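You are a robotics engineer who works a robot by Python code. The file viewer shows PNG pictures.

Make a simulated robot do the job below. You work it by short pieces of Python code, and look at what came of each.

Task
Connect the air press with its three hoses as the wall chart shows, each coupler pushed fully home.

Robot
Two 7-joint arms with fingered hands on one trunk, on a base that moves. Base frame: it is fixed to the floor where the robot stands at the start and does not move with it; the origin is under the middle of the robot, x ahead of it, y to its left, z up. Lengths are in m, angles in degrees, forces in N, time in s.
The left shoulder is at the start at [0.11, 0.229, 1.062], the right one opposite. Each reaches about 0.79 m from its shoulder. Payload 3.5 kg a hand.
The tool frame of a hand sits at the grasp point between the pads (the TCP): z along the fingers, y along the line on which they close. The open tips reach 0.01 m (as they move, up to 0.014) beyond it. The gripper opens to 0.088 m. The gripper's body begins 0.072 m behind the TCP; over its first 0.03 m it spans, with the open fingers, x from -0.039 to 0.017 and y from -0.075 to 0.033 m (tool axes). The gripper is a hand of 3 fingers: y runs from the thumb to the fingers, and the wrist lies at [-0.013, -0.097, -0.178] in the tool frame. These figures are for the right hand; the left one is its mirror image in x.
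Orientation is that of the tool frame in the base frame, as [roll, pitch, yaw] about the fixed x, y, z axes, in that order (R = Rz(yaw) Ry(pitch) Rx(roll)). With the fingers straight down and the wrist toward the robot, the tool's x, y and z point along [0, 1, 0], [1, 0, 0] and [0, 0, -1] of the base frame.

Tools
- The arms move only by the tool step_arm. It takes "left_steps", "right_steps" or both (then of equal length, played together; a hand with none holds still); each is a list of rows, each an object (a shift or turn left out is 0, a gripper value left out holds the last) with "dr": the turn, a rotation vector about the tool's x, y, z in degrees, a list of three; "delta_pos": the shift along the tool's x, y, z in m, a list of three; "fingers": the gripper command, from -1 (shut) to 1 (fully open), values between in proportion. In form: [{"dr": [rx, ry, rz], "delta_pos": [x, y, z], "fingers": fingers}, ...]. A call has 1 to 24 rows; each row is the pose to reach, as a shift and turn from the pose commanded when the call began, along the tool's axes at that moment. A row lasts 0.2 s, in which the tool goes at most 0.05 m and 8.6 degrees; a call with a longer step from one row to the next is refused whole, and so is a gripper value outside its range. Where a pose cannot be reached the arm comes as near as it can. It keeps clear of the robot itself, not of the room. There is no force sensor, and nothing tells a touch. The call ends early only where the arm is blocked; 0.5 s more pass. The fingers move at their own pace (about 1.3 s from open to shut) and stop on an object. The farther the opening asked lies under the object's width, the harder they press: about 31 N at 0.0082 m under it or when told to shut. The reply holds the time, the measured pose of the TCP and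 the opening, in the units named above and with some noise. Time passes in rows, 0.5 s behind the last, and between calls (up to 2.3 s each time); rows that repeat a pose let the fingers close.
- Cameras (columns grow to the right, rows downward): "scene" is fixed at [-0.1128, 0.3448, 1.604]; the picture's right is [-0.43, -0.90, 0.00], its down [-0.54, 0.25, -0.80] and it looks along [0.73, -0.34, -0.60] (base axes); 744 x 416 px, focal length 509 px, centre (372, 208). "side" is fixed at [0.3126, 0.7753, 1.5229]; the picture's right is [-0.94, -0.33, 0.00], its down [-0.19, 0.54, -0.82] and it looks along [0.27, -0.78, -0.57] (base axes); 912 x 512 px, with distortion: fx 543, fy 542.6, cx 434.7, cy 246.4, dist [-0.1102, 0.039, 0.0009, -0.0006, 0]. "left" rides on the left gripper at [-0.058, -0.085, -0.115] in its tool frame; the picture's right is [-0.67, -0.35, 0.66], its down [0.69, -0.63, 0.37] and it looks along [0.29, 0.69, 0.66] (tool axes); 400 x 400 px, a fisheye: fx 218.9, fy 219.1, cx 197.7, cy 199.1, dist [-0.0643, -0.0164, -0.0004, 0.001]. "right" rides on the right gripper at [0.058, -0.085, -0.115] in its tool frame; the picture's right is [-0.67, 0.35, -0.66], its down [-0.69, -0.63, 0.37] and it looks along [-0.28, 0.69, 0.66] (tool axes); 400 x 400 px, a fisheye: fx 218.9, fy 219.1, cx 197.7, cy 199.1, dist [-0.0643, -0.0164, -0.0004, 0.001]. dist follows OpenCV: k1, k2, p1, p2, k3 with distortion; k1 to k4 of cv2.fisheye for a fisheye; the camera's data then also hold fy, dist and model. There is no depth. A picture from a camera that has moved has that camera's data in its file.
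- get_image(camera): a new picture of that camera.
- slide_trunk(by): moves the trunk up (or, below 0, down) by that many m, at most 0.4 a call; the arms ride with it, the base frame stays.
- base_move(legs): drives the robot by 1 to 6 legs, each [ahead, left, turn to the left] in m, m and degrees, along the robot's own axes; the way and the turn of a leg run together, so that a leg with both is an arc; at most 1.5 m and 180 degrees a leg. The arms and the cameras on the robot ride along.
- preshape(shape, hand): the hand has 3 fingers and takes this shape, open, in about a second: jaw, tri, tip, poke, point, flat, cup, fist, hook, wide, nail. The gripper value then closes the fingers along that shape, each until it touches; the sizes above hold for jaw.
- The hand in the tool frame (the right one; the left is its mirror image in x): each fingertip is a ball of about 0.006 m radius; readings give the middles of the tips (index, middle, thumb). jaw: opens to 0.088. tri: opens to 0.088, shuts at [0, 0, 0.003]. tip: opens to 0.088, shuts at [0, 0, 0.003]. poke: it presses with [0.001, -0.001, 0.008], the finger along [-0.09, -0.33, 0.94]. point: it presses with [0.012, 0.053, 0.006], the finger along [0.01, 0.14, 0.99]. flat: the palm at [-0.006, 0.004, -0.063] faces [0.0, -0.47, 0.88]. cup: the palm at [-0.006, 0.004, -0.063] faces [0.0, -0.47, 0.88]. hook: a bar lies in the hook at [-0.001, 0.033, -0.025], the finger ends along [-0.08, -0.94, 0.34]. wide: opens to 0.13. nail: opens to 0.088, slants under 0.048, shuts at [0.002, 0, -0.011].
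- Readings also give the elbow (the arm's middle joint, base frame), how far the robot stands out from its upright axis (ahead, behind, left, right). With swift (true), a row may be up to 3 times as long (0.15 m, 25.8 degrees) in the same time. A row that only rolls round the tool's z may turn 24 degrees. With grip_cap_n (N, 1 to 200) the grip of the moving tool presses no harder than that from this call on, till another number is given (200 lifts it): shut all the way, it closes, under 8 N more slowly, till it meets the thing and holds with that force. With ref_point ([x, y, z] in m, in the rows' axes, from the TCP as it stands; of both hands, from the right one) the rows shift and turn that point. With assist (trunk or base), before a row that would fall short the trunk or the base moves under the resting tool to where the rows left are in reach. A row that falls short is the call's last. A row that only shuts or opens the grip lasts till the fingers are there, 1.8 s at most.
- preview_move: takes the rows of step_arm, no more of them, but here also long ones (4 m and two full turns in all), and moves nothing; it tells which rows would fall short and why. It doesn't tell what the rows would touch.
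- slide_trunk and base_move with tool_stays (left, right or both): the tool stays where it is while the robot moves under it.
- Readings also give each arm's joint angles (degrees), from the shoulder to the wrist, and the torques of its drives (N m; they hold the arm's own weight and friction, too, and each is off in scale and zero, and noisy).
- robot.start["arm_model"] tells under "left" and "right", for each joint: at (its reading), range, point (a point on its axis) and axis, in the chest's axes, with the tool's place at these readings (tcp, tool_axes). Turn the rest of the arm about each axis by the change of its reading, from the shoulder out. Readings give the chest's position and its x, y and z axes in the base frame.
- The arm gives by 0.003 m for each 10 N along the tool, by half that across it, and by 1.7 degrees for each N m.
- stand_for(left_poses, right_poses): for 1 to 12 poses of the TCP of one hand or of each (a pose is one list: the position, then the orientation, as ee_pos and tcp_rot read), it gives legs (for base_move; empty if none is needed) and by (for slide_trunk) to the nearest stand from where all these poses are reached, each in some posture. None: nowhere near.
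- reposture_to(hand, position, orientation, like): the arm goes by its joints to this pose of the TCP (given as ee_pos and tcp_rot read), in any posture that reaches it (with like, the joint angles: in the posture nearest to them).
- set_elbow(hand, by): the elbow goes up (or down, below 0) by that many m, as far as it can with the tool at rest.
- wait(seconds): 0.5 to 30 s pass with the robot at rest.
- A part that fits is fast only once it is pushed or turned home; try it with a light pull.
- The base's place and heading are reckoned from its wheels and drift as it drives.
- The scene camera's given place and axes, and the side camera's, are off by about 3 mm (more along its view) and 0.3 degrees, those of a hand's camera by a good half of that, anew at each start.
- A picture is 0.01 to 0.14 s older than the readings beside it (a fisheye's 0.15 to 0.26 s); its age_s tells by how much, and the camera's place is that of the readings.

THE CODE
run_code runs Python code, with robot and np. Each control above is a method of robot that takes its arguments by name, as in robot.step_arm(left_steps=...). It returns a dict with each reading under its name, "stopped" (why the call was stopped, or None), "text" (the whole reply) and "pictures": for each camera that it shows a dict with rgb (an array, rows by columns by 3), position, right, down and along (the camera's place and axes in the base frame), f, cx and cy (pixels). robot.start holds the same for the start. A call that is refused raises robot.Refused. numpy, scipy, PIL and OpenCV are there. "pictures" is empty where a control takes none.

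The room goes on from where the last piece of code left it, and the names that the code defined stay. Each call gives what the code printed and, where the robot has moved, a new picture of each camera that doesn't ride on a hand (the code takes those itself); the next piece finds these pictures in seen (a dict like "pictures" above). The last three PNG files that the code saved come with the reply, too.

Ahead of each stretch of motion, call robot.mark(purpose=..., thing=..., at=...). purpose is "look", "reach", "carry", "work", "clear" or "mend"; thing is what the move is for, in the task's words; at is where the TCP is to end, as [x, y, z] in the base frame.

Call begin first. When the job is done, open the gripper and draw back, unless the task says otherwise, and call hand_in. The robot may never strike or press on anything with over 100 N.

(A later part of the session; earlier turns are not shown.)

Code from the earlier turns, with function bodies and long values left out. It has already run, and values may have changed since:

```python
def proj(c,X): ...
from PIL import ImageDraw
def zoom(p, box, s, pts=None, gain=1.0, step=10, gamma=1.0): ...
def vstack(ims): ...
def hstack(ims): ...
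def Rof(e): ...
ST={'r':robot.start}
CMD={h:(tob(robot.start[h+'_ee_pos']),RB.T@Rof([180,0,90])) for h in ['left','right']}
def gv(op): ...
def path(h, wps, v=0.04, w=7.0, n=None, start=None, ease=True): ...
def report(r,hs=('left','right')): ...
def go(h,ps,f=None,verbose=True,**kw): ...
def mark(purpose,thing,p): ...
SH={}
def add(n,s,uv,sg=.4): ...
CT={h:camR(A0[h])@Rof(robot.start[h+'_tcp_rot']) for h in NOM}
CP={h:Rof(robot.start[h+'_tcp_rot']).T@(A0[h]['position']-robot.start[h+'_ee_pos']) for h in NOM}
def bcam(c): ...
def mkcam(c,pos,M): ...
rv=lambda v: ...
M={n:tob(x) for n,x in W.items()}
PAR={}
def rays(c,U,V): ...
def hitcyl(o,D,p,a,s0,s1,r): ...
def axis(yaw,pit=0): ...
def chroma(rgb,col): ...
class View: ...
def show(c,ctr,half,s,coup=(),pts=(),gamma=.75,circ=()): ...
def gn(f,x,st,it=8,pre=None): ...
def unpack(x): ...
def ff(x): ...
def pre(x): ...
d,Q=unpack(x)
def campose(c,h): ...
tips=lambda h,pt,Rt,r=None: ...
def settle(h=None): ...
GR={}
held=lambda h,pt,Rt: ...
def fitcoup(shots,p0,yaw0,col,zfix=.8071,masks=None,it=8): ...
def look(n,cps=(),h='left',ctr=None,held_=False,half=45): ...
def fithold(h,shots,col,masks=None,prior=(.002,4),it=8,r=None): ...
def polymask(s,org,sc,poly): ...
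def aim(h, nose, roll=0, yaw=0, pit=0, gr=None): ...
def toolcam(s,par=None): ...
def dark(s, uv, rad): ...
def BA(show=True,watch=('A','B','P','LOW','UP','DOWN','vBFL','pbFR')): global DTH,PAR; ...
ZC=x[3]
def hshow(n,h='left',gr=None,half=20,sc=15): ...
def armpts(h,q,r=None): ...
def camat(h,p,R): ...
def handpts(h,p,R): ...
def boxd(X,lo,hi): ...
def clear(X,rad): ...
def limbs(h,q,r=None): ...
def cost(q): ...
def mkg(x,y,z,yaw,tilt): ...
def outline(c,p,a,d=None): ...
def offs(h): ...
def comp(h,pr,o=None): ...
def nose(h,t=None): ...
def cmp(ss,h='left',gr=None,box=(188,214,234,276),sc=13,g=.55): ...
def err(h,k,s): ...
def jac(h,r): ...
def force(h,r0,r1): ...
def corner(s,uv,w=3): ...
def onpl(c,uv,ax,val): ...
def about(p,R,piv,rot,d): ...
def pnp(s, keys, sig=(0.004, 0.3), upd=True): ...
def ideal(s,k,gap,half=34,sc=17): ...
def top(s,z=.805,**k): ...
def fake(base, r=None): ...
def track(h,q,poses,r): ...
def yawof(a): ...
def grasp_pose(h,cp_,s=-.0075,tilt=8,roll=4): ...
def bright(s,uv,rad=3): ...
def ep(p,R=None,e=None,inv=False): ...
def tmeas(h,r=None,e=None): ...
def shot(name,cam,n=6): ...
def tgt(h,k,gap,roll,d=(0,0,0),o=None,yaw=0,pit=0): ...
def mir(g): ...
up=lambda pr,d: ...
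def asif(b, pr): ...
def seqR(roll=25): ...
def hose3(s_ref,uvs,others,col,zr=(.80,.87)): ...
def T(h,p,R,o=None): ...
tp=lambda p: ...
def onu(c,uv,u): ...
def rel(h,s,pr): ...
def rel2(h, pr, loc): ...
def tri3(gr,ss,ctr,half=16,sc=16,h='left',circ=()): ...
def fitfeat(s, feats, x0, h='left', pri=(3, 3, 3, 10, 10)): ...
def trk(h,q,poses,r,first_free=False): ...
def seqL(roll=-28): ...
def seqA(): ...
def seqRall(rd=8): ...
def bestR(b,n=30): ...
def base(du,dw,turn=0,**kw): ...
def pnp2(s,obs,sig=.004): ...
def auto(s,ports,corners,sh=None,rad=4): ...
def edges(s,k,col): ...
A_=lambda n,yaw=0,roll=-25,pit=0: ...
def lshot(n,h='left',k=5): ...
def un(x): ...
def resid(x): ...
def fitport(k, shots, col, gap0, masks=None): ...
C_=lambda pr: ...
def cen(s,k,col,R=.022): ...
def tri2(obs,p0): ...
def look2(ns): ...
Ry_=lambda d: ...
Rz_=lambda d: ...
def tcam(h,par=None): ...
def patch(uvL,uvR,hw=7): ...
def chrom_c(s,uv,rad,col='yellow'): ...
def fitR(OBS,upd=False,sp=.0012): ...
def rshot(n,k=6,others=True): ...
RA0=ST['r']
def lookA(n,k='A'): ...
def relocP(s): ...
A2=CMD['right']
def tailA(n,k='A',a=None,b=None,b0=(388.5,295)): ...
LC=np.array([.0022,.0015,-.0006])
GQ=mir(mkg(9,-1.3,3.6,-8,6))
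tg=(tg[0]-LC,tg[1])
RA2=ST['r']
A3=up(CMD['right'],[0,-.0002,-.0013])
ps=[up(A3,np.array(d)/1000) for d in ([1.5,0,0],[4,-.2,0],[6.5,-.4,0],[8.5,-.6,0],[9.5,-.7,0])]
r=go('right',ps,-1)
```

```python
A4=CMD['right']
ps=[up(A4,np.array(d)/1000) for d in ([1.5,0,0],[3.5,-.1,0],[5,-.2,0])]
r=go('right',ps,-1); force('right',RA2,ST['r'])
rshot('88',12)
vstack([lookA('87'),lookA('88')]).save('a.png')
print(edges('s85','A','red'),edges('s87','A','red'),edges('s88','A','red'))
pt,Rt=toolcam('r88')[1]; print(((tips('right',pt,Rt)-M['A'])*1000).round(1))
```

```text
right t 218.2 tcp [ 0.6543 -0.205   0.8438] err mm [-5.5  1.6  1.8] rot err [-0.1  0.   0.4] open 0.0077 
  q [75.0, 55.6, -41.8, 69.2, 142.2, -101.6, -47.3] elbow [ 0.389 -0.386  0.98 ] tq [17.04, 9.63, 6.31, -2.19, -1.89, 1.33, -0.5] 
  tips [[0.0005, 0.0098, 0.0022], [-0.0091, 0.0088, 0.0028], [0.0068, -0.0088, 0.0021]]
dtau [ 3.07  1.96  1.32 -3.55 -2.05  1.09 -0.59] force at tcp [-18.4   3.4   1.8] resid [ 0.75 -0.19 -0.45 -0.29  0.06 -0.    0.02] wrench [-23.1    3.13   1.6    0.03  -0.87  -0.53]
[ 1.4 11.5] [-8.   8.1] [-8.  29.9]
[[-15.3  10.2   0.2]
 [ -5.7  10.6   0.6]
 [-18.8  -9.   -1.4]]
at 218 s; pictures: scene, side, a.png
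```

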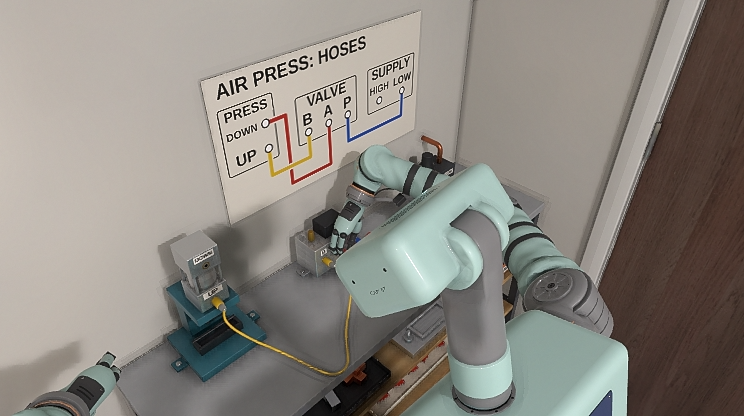

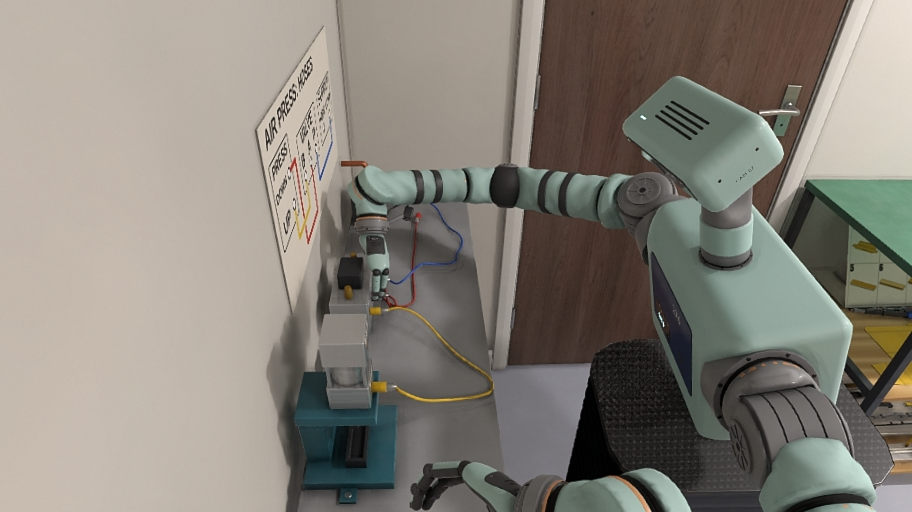

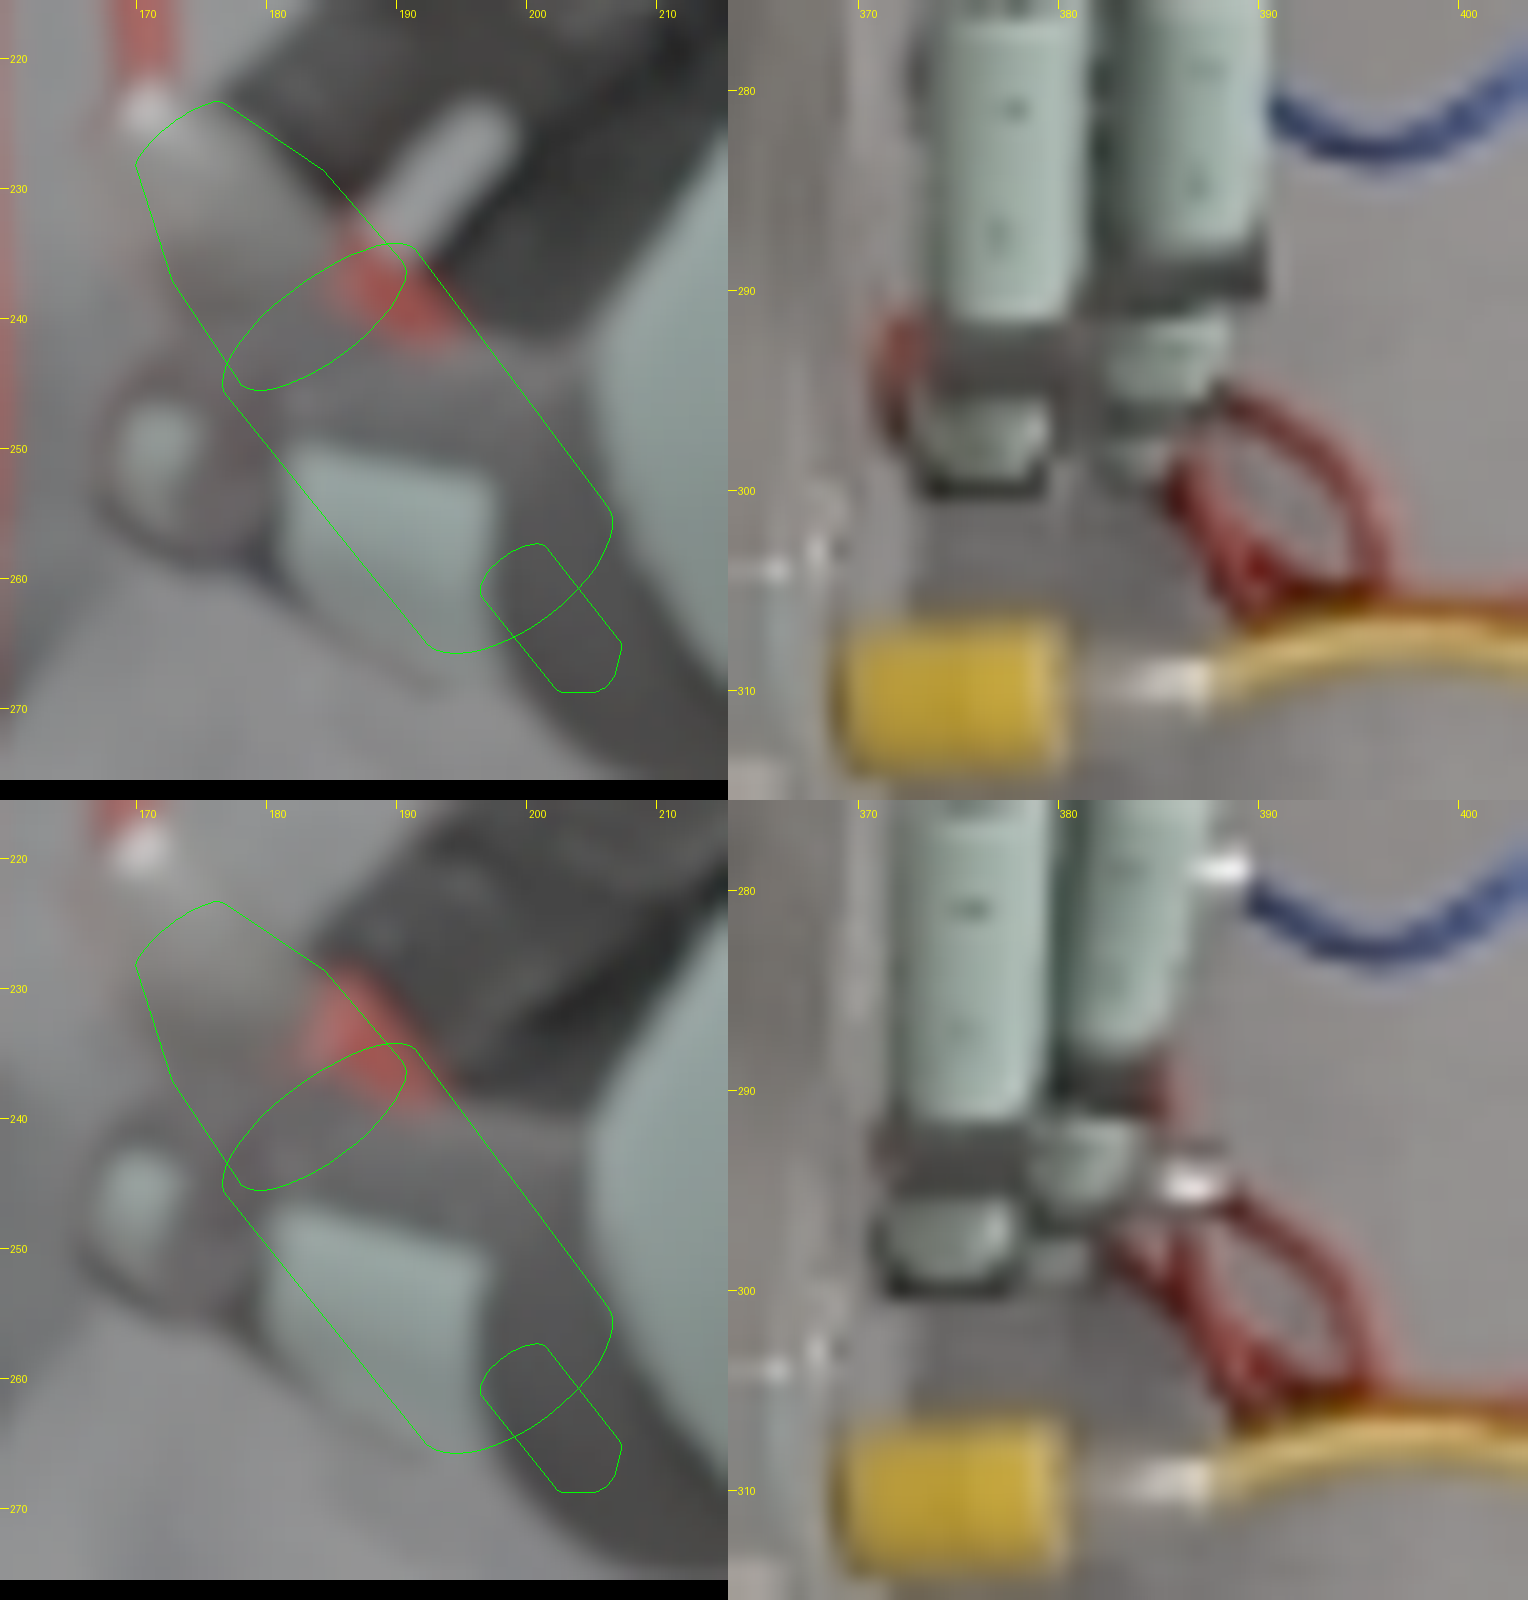

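```python
tailA('88',a=(170.8,219.8),b=(386.7,294.8))
A5=CMD['right']
mark('work','red coupler at valve port A (light pull)',A5[0]-[.011,0,0])
ps=[up(A5,np.array(d)/1000) for d in ([-2.5,.2,0],[-6,.5,0],[-9,.8,0],[-10.5,.9,0])]
r=go('right',ps,-1,grip_cap_n=14); force('right',RA2,ST['r'])
rshot('89',12)
vstack([lookA('88'),lookA('89')]).save('a.png')
tailA('89',a=(171,221),b=(386.7,294.8))
```

```text
88 [170.7 219.3] [386.6 294.8] tail [-32.6   1.4   0.2] [0.2 0.2 0.9 0.2] tcp [-13.6   0.5   1.9]
[[-15.3  10.2   0.2]
 [ -5.7  10.6   0.6]
 [-18.8  -9.   -1.4]]
right t 219.2 tcp [ 0.6517 -0.2048  0.843 ] err mm [2.3 0.8 1. ] rot err [ 0.1 -0.1 -0.1] open 0.0071 
  q [73.6, 57.1, -41.1, 72.8, 141.5, -99.9, -46.4] elbow [ 0.383 -0.395  0.98 ] tq [11.19, 7.97, 3.45, 1.71, 0.24, -0.43, 0.28] 
  tips [[0.0054, 0.0077, 0.0023], [-0.0091, 0.0088, 0.0028], [0.0036, -0.0121, 0.0023]]
dtau [-2.78  0.3  -1.54  0.35  0.08 -0.67  0.19] force at tcp [5.3 0.7 2.3] resid [-0.51  0.47 -0.01 -0.01 -0.01  0.05  0.04] wrench [ 8.08  1.29  2.78 -0.16  0.49  0.36]
89 [170.9 222.4] [387.4 294.4] tail [-33.8  -0.3  -0.2] [0.2 0.2 0.8 0.2] tcp [-16.2   0.6   1.1]
[[-22.4   7.7  -1.3]
 [ -8.2  10.7  -0.1]
 [-17.9 -11.7  -2.2]]
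at 219 s; pictures: scene, side, a.png
```

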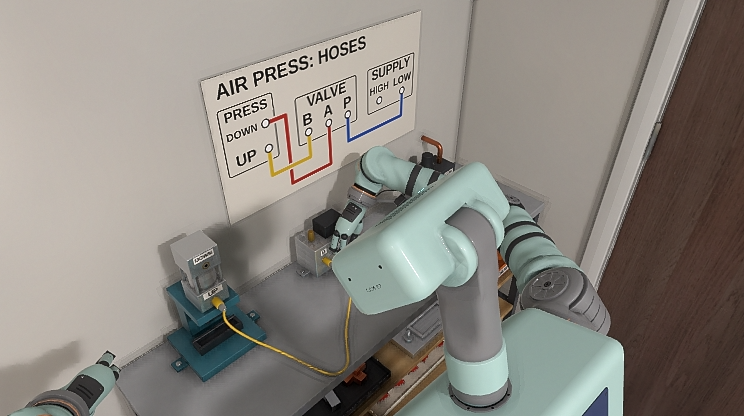

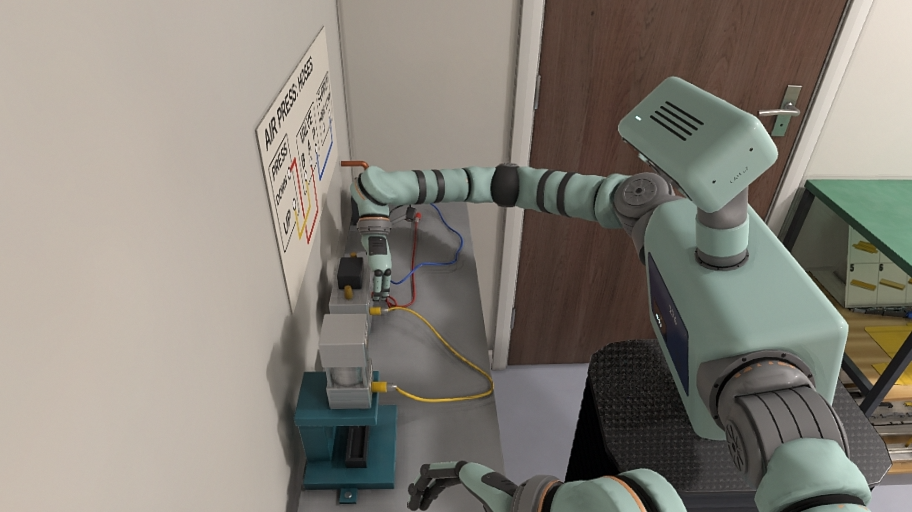

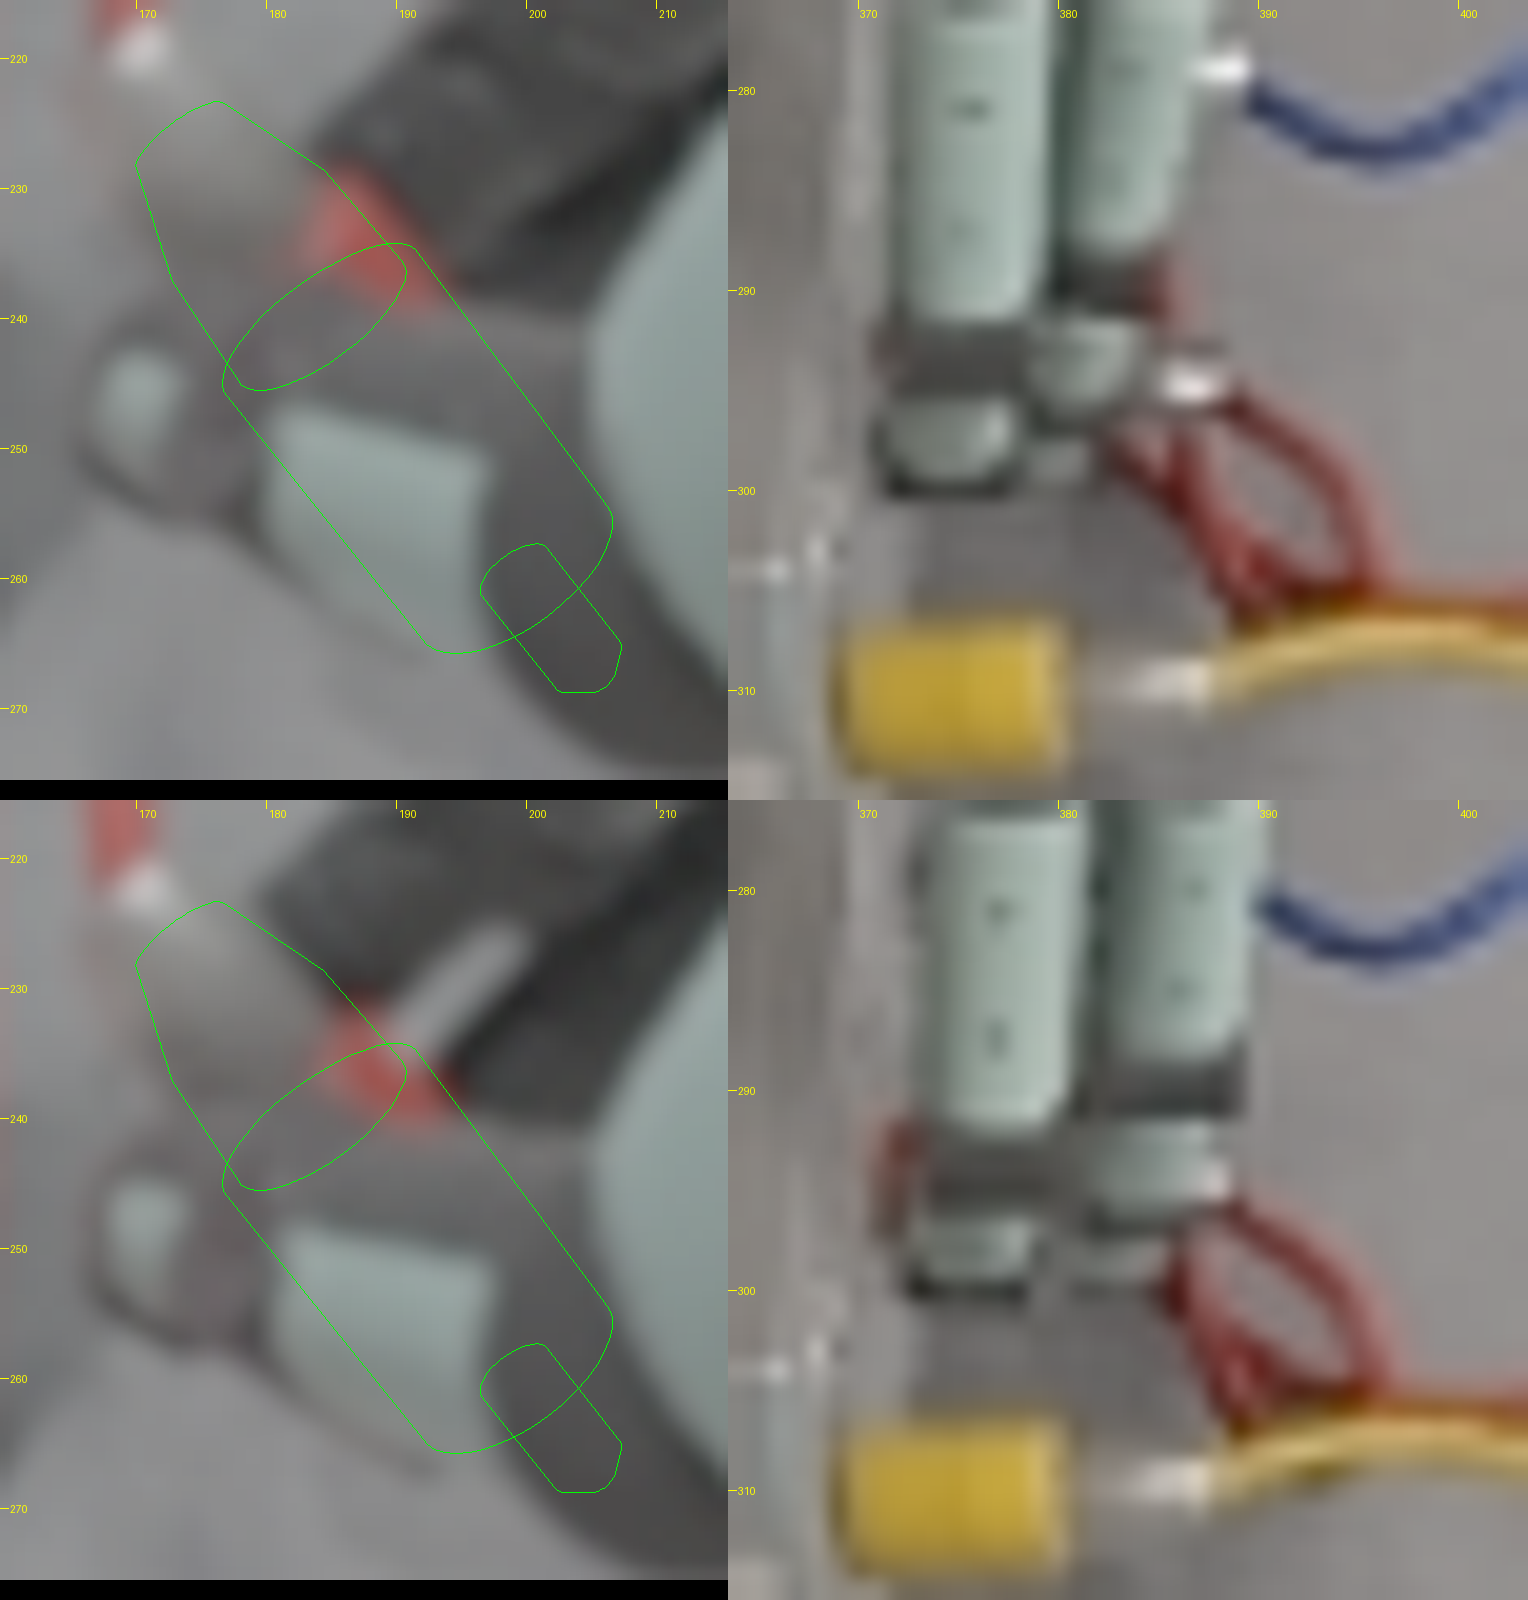

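```python
shot('s90','side',12)
f2s=fitcoup(['s90'],Q['R2'][0],-97,'red',zfix=ZC); f2o=fitcoup(['s75'],Q['R2'][0],-97,'red',zfix=ZC); print((f2s[0]-f2o[0])*1000)
def camat(h,pr):
    v=PAR[h]; pt,Rt=pr; return mkcam(SH['r76'] if h=='right' else SH['0left'],pt+Rt@(CP[h]+v[:3]),CT[h]@rv(v[3:]).T@Rt.T)
R2=(np.array([.5767,-.544,ZC]),axis(-97.5)); g2=grasp_pose('right',R2,s=-.008); g2[0][2]=.8118
im=zoom(SH['r77'],(60,100,330,380),4,gamma=.7,step=20); d=ImageDraw.Draw(im)
for i,(dv,dy) in enumerate([([0,0,.03],0),([0,0,.05],0),([0,0,.08],0),([-.02,0,.04],0),([0,.03,.04],0),([0,.04,.03],15),([0,.05,.04],25),([0,.02,.03],20),([0,0,.03],30),([0,0,.12],0)]):
    c=camat('right',(g2[0]+dv,Rz_(dy)@g2[1]))
    for X,col in((M['LOW']-[.005,0,0],(0,255,255)),(R2[0],(255,255,0))):
        q=(proj(c,X)[0]-[60,100])*4; d.ellipse([q[0]-4,q[1]-4,q[0]+4,q[1]+4],fill=col); d.text((q[0]+6,q[1]),str(i),fill=col)
im.save('a.png')
zoom(SH['s90'],(340,170,500,330),6,gamma=.8,step=20).save('b.png')
```

```text
fit [  0.5793  -0.545  -99.7825] [0.0001 0.0002 0.8509]
fit [   0.5787   -0.5449 -100.9569] [0.0001 0.0001 0.6573]
[ 0.6385 -0.1643  0.    ]
at 219 s; pictures: a.png, b.png
```

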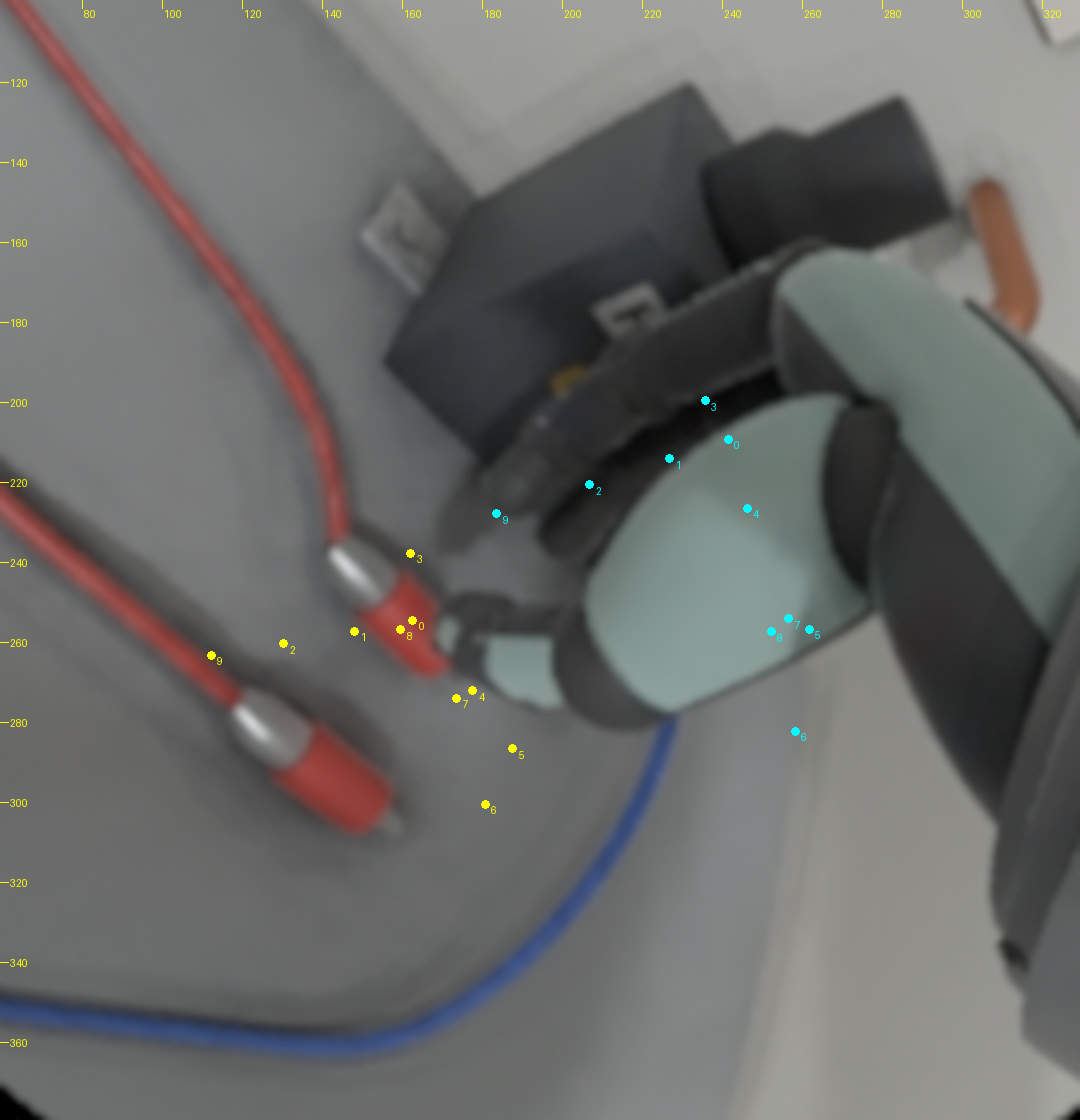

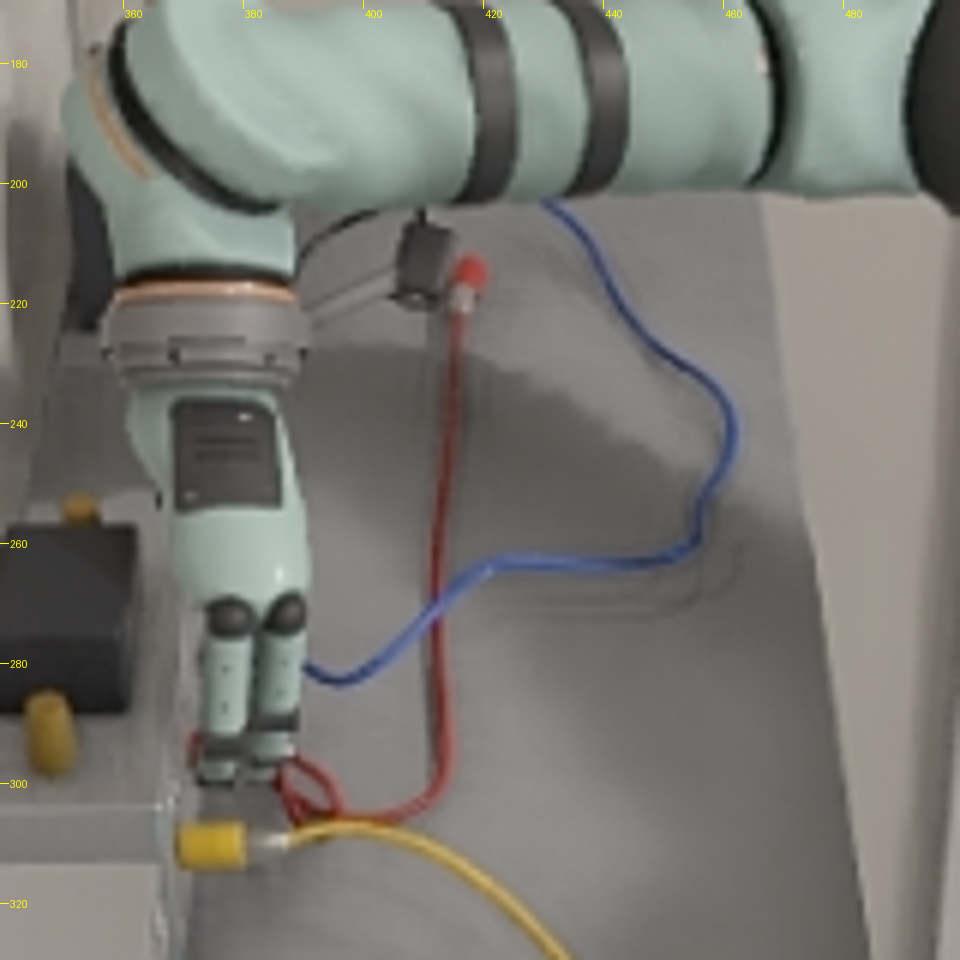

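```python
A6=CMD['right']; LC2=np.array([.0010,.0013,.0002])
via=(g2[0]+[0,.055,.04]-LC2,Rz_(28)@g2[1])
wps=[up(A6,[-.004,0,.02]),(A6[0]+[-.018,-.02,.05],Rz_(-8)@A6[1]),(np.array([.598,-.36,.89]),Rz_(-42)@A6[1]),via]
o=trk('right',np.array(ST['r']['right_joint angles']),wps,ST['r']); print({k:np.round(v,3) for k,v in o.items()})
ps=path('right',wps,v=.036,w=7); print(len(ps))
mark('clear','red coupler at valve port A',wps[1][0])
r=go('right',[A6],gv(.022),verbose=False)
r=go('right',ps[:3],gv(.022),verbose=False)
mark('reach','red hose, second coupler',g2[0])
rshot('91',6,False)
r=go('right',ps[3:],gv(.022)); settle(); report(ST['r'],['right'])
LR=LC2-offs('right')[0]
rshot('92',20)
print(edges('s92','A','red'),edges('s92','B','yellow'),edges('s92','P','blue'),edges('s92','UP','yellow'))
c=toolcam('r92')[0]; ex=np.array([1.,0,0])
hstack([show(c,R2[0],32,14,[R2],gamma=.6),show(c,M['LOW']-[.005,0,0],32,14,[(M['LOW']-[.01,0,0],ex)],pts=[M[k] for k in('HIGH','lH1','lH2','lH3','lH4','lL1','lL2','lL3','lL4','sBFR')],gamma=.5)]).save('a.png')
zoom(SH['r92'],(0,0,400,400),3,gamma=.7,step=20,pts=[proj(c,v)[0]-.5 for v in M.values()]).save('b.png')
hstack([zoom(SH['s92'],(360,266,420,326),14,gamma=.8),zoom(SH['r91'],(100,190,220,310),7,gamma=.7)]).save('c.png')
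```

```text
{'margin': np.float64(20.518), 'clear': np.float64(0.052), 'err': np.float64(0.0), 'step': np.float64(7.651), 'Q': array([[  75.039,   58.496,  -41.249,   74.091,  143.482, -101.324,  -44.081],
       [  73.457,   65.8  ,  -39.255,   81.742,  142.994,  -96.457,  -37.142],
       [  52.824,   88.706,  -30.26 ,   91.686,  136.282,  -71.987,  -30.126],
       [  34.37 ,  103.303,  -31.873,   92.715,  123.626,  -39.781,  -17.706]])}
14
right t 224.3 tcp [ 0.5767 -0.4841  0.851 ] err mm [-0.9 -1.7 -0.6] rot err [ 0.   0.2 -0.2] open 0.0202 
  q [35.2, 103.9, -33.2, 92.9, 124.3, -39.2, -18.3] elbow [ 0.189 -0.488  1.093] tq [6.81, 12.88, 5.64, -1.52, -0.1, 0.36, 0.12] 
  tips [[0.0059, 0.0173, 0.004], [-0.0099, 0.0169, 0.0039], [0.0002, -0.0183, 0.0031]]
right t 224.8 tcp [ 0.5773 -0.484   0.8514] err mm [-0.3 -1.6 -0.2] rot err [ 0.1  0.1 -0. ] open 0.0202 
  q [35.3, 103.8, -33.2, 92.9, 124.3, -39.4, -18.2] elbow [ 0.188 -0.489  1.092] tq [6.63, 13.13, 5.38, -1.12, -0.07, 0.32, 0.11] 
  tips [[0.0059, 0.0173, 0.004], [-0.0099, 0.0169, 0.0039], [0.0002, -0.0183, 0.0031]]
[ 0.9 20.6] [ 0.7 20.8] [ 1.1 19.3] [ 0.6 20.5]
origin (150, 274) scale 14
origin (228, 259) scale 14
at 225 s; pictures: scene, side, a.png, b.png, c.png
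```

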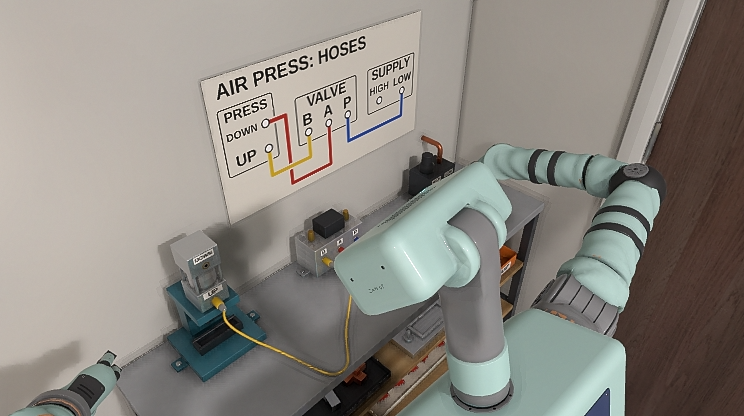

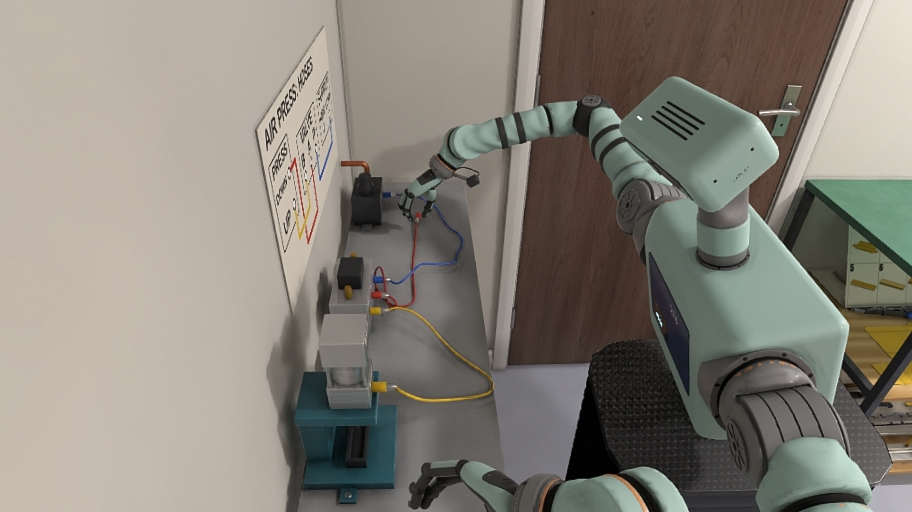

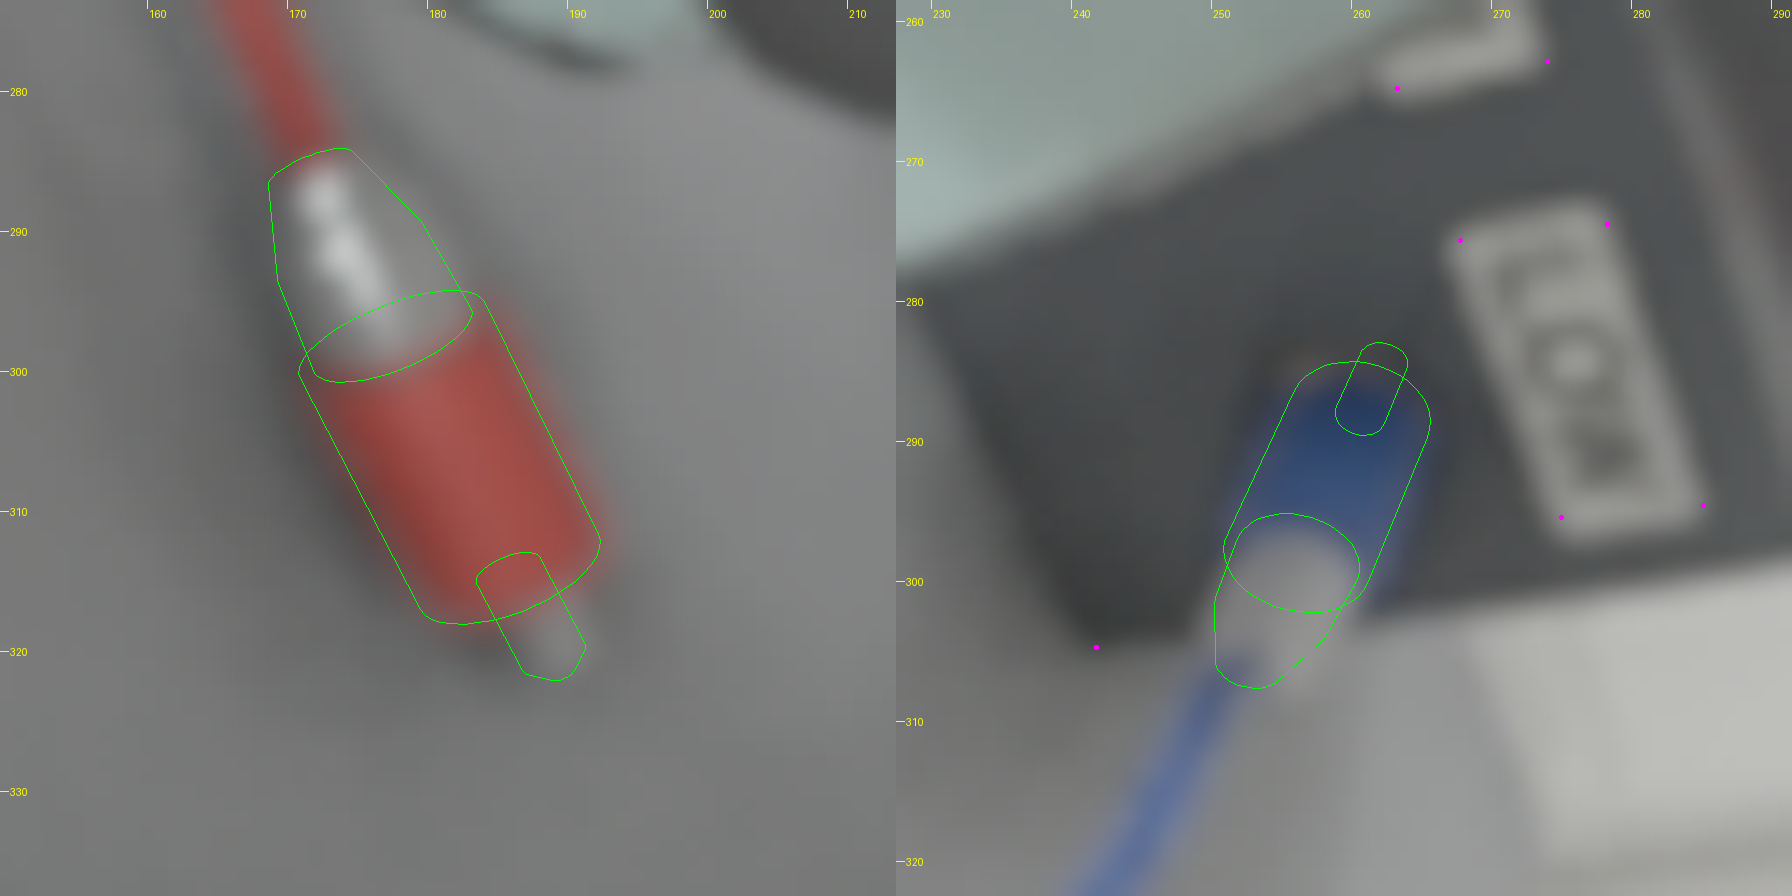

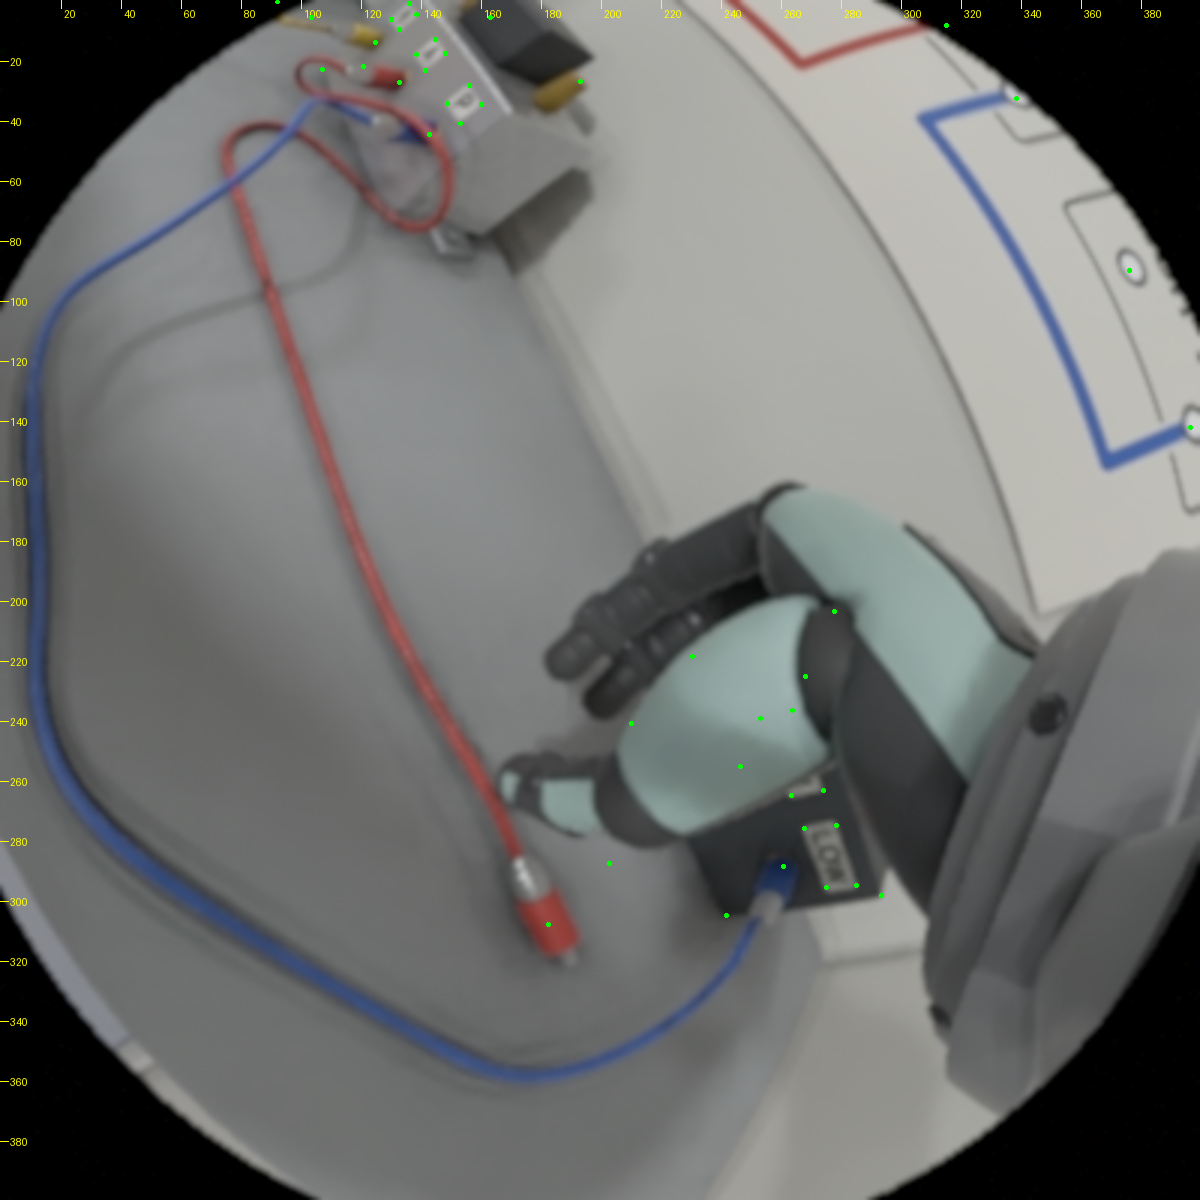

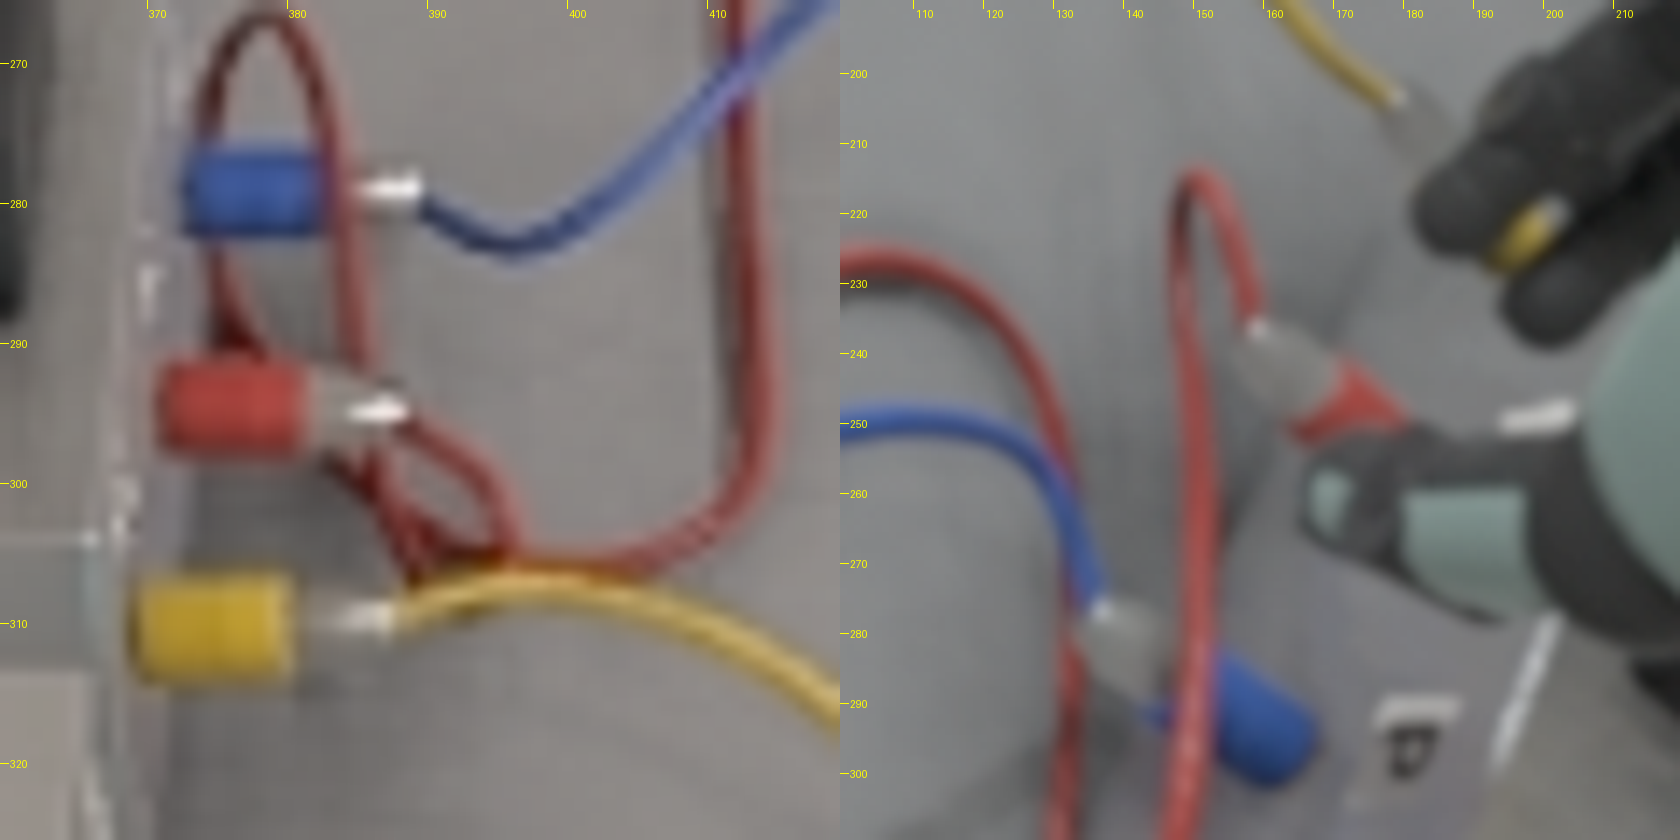

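```python
shot('s93','side',40); shot('r93','right',30); PAR['shotr93']=PAR['shotr92']
cs=toolcam('s93')[0]; ex=np.array([1.,0,0])
def lines(im,c,org,s,segs,col=(255,0,255)):
    d=ImageDraw.Draw(im)
    for a,b in segs:
        q=(proj(c,np.linspace(M[a],M[b],12))-org)*s; d.line([tuple(x) for x in q],fill=col)
    return im
M['sTBR']=M['sTFR']+[.067,0,0]
def shw(c,ctr,half,s,segs,**k):
    q=proj(c,ctr)[0]; org=np.array([int(q[0]-half),int(q[1]-half)]); return lines(show(c,ctr,half,s,**k),c,org,s,segs)
SG=[('sTFL','sTFR'),('sTFL','sBFL'),('sBFL','sBFR'),('sTFR','sBFR'),('sTFL','sTBL'),('sTFR','sTBR')]
hstack([show(cs,M['LOW']+[0,.02,0],28,16,gamma=.6),shw(cs,M['LOW']+[0,.02,0],28,16,SG,coup=[(M['LOW']-.01*ex,ex)],gamma=.6,circ=[(M['HIGH'],.007)])]).save('a.png')
c=toolcam('r93')[0]
hstack([show(c,M['LOW'],36,13,gamma=.45),shw(c,M['LOW'],36,13,SG,coup=[(M['LOW']-.01*ex,ex)],gamma=.45,circ=[(M['LOW'],.007)])]).save('b.png')
print(edges('s93','LOW','blue'))
```

```text
origin (353, 170) scale 16
origin (353, 170) scale 16
origin (225, 252) scale 13
origin (225, 252) scale 13
[ 1.9 21.3]
at 225 s; pictures: a.png, b.png
```

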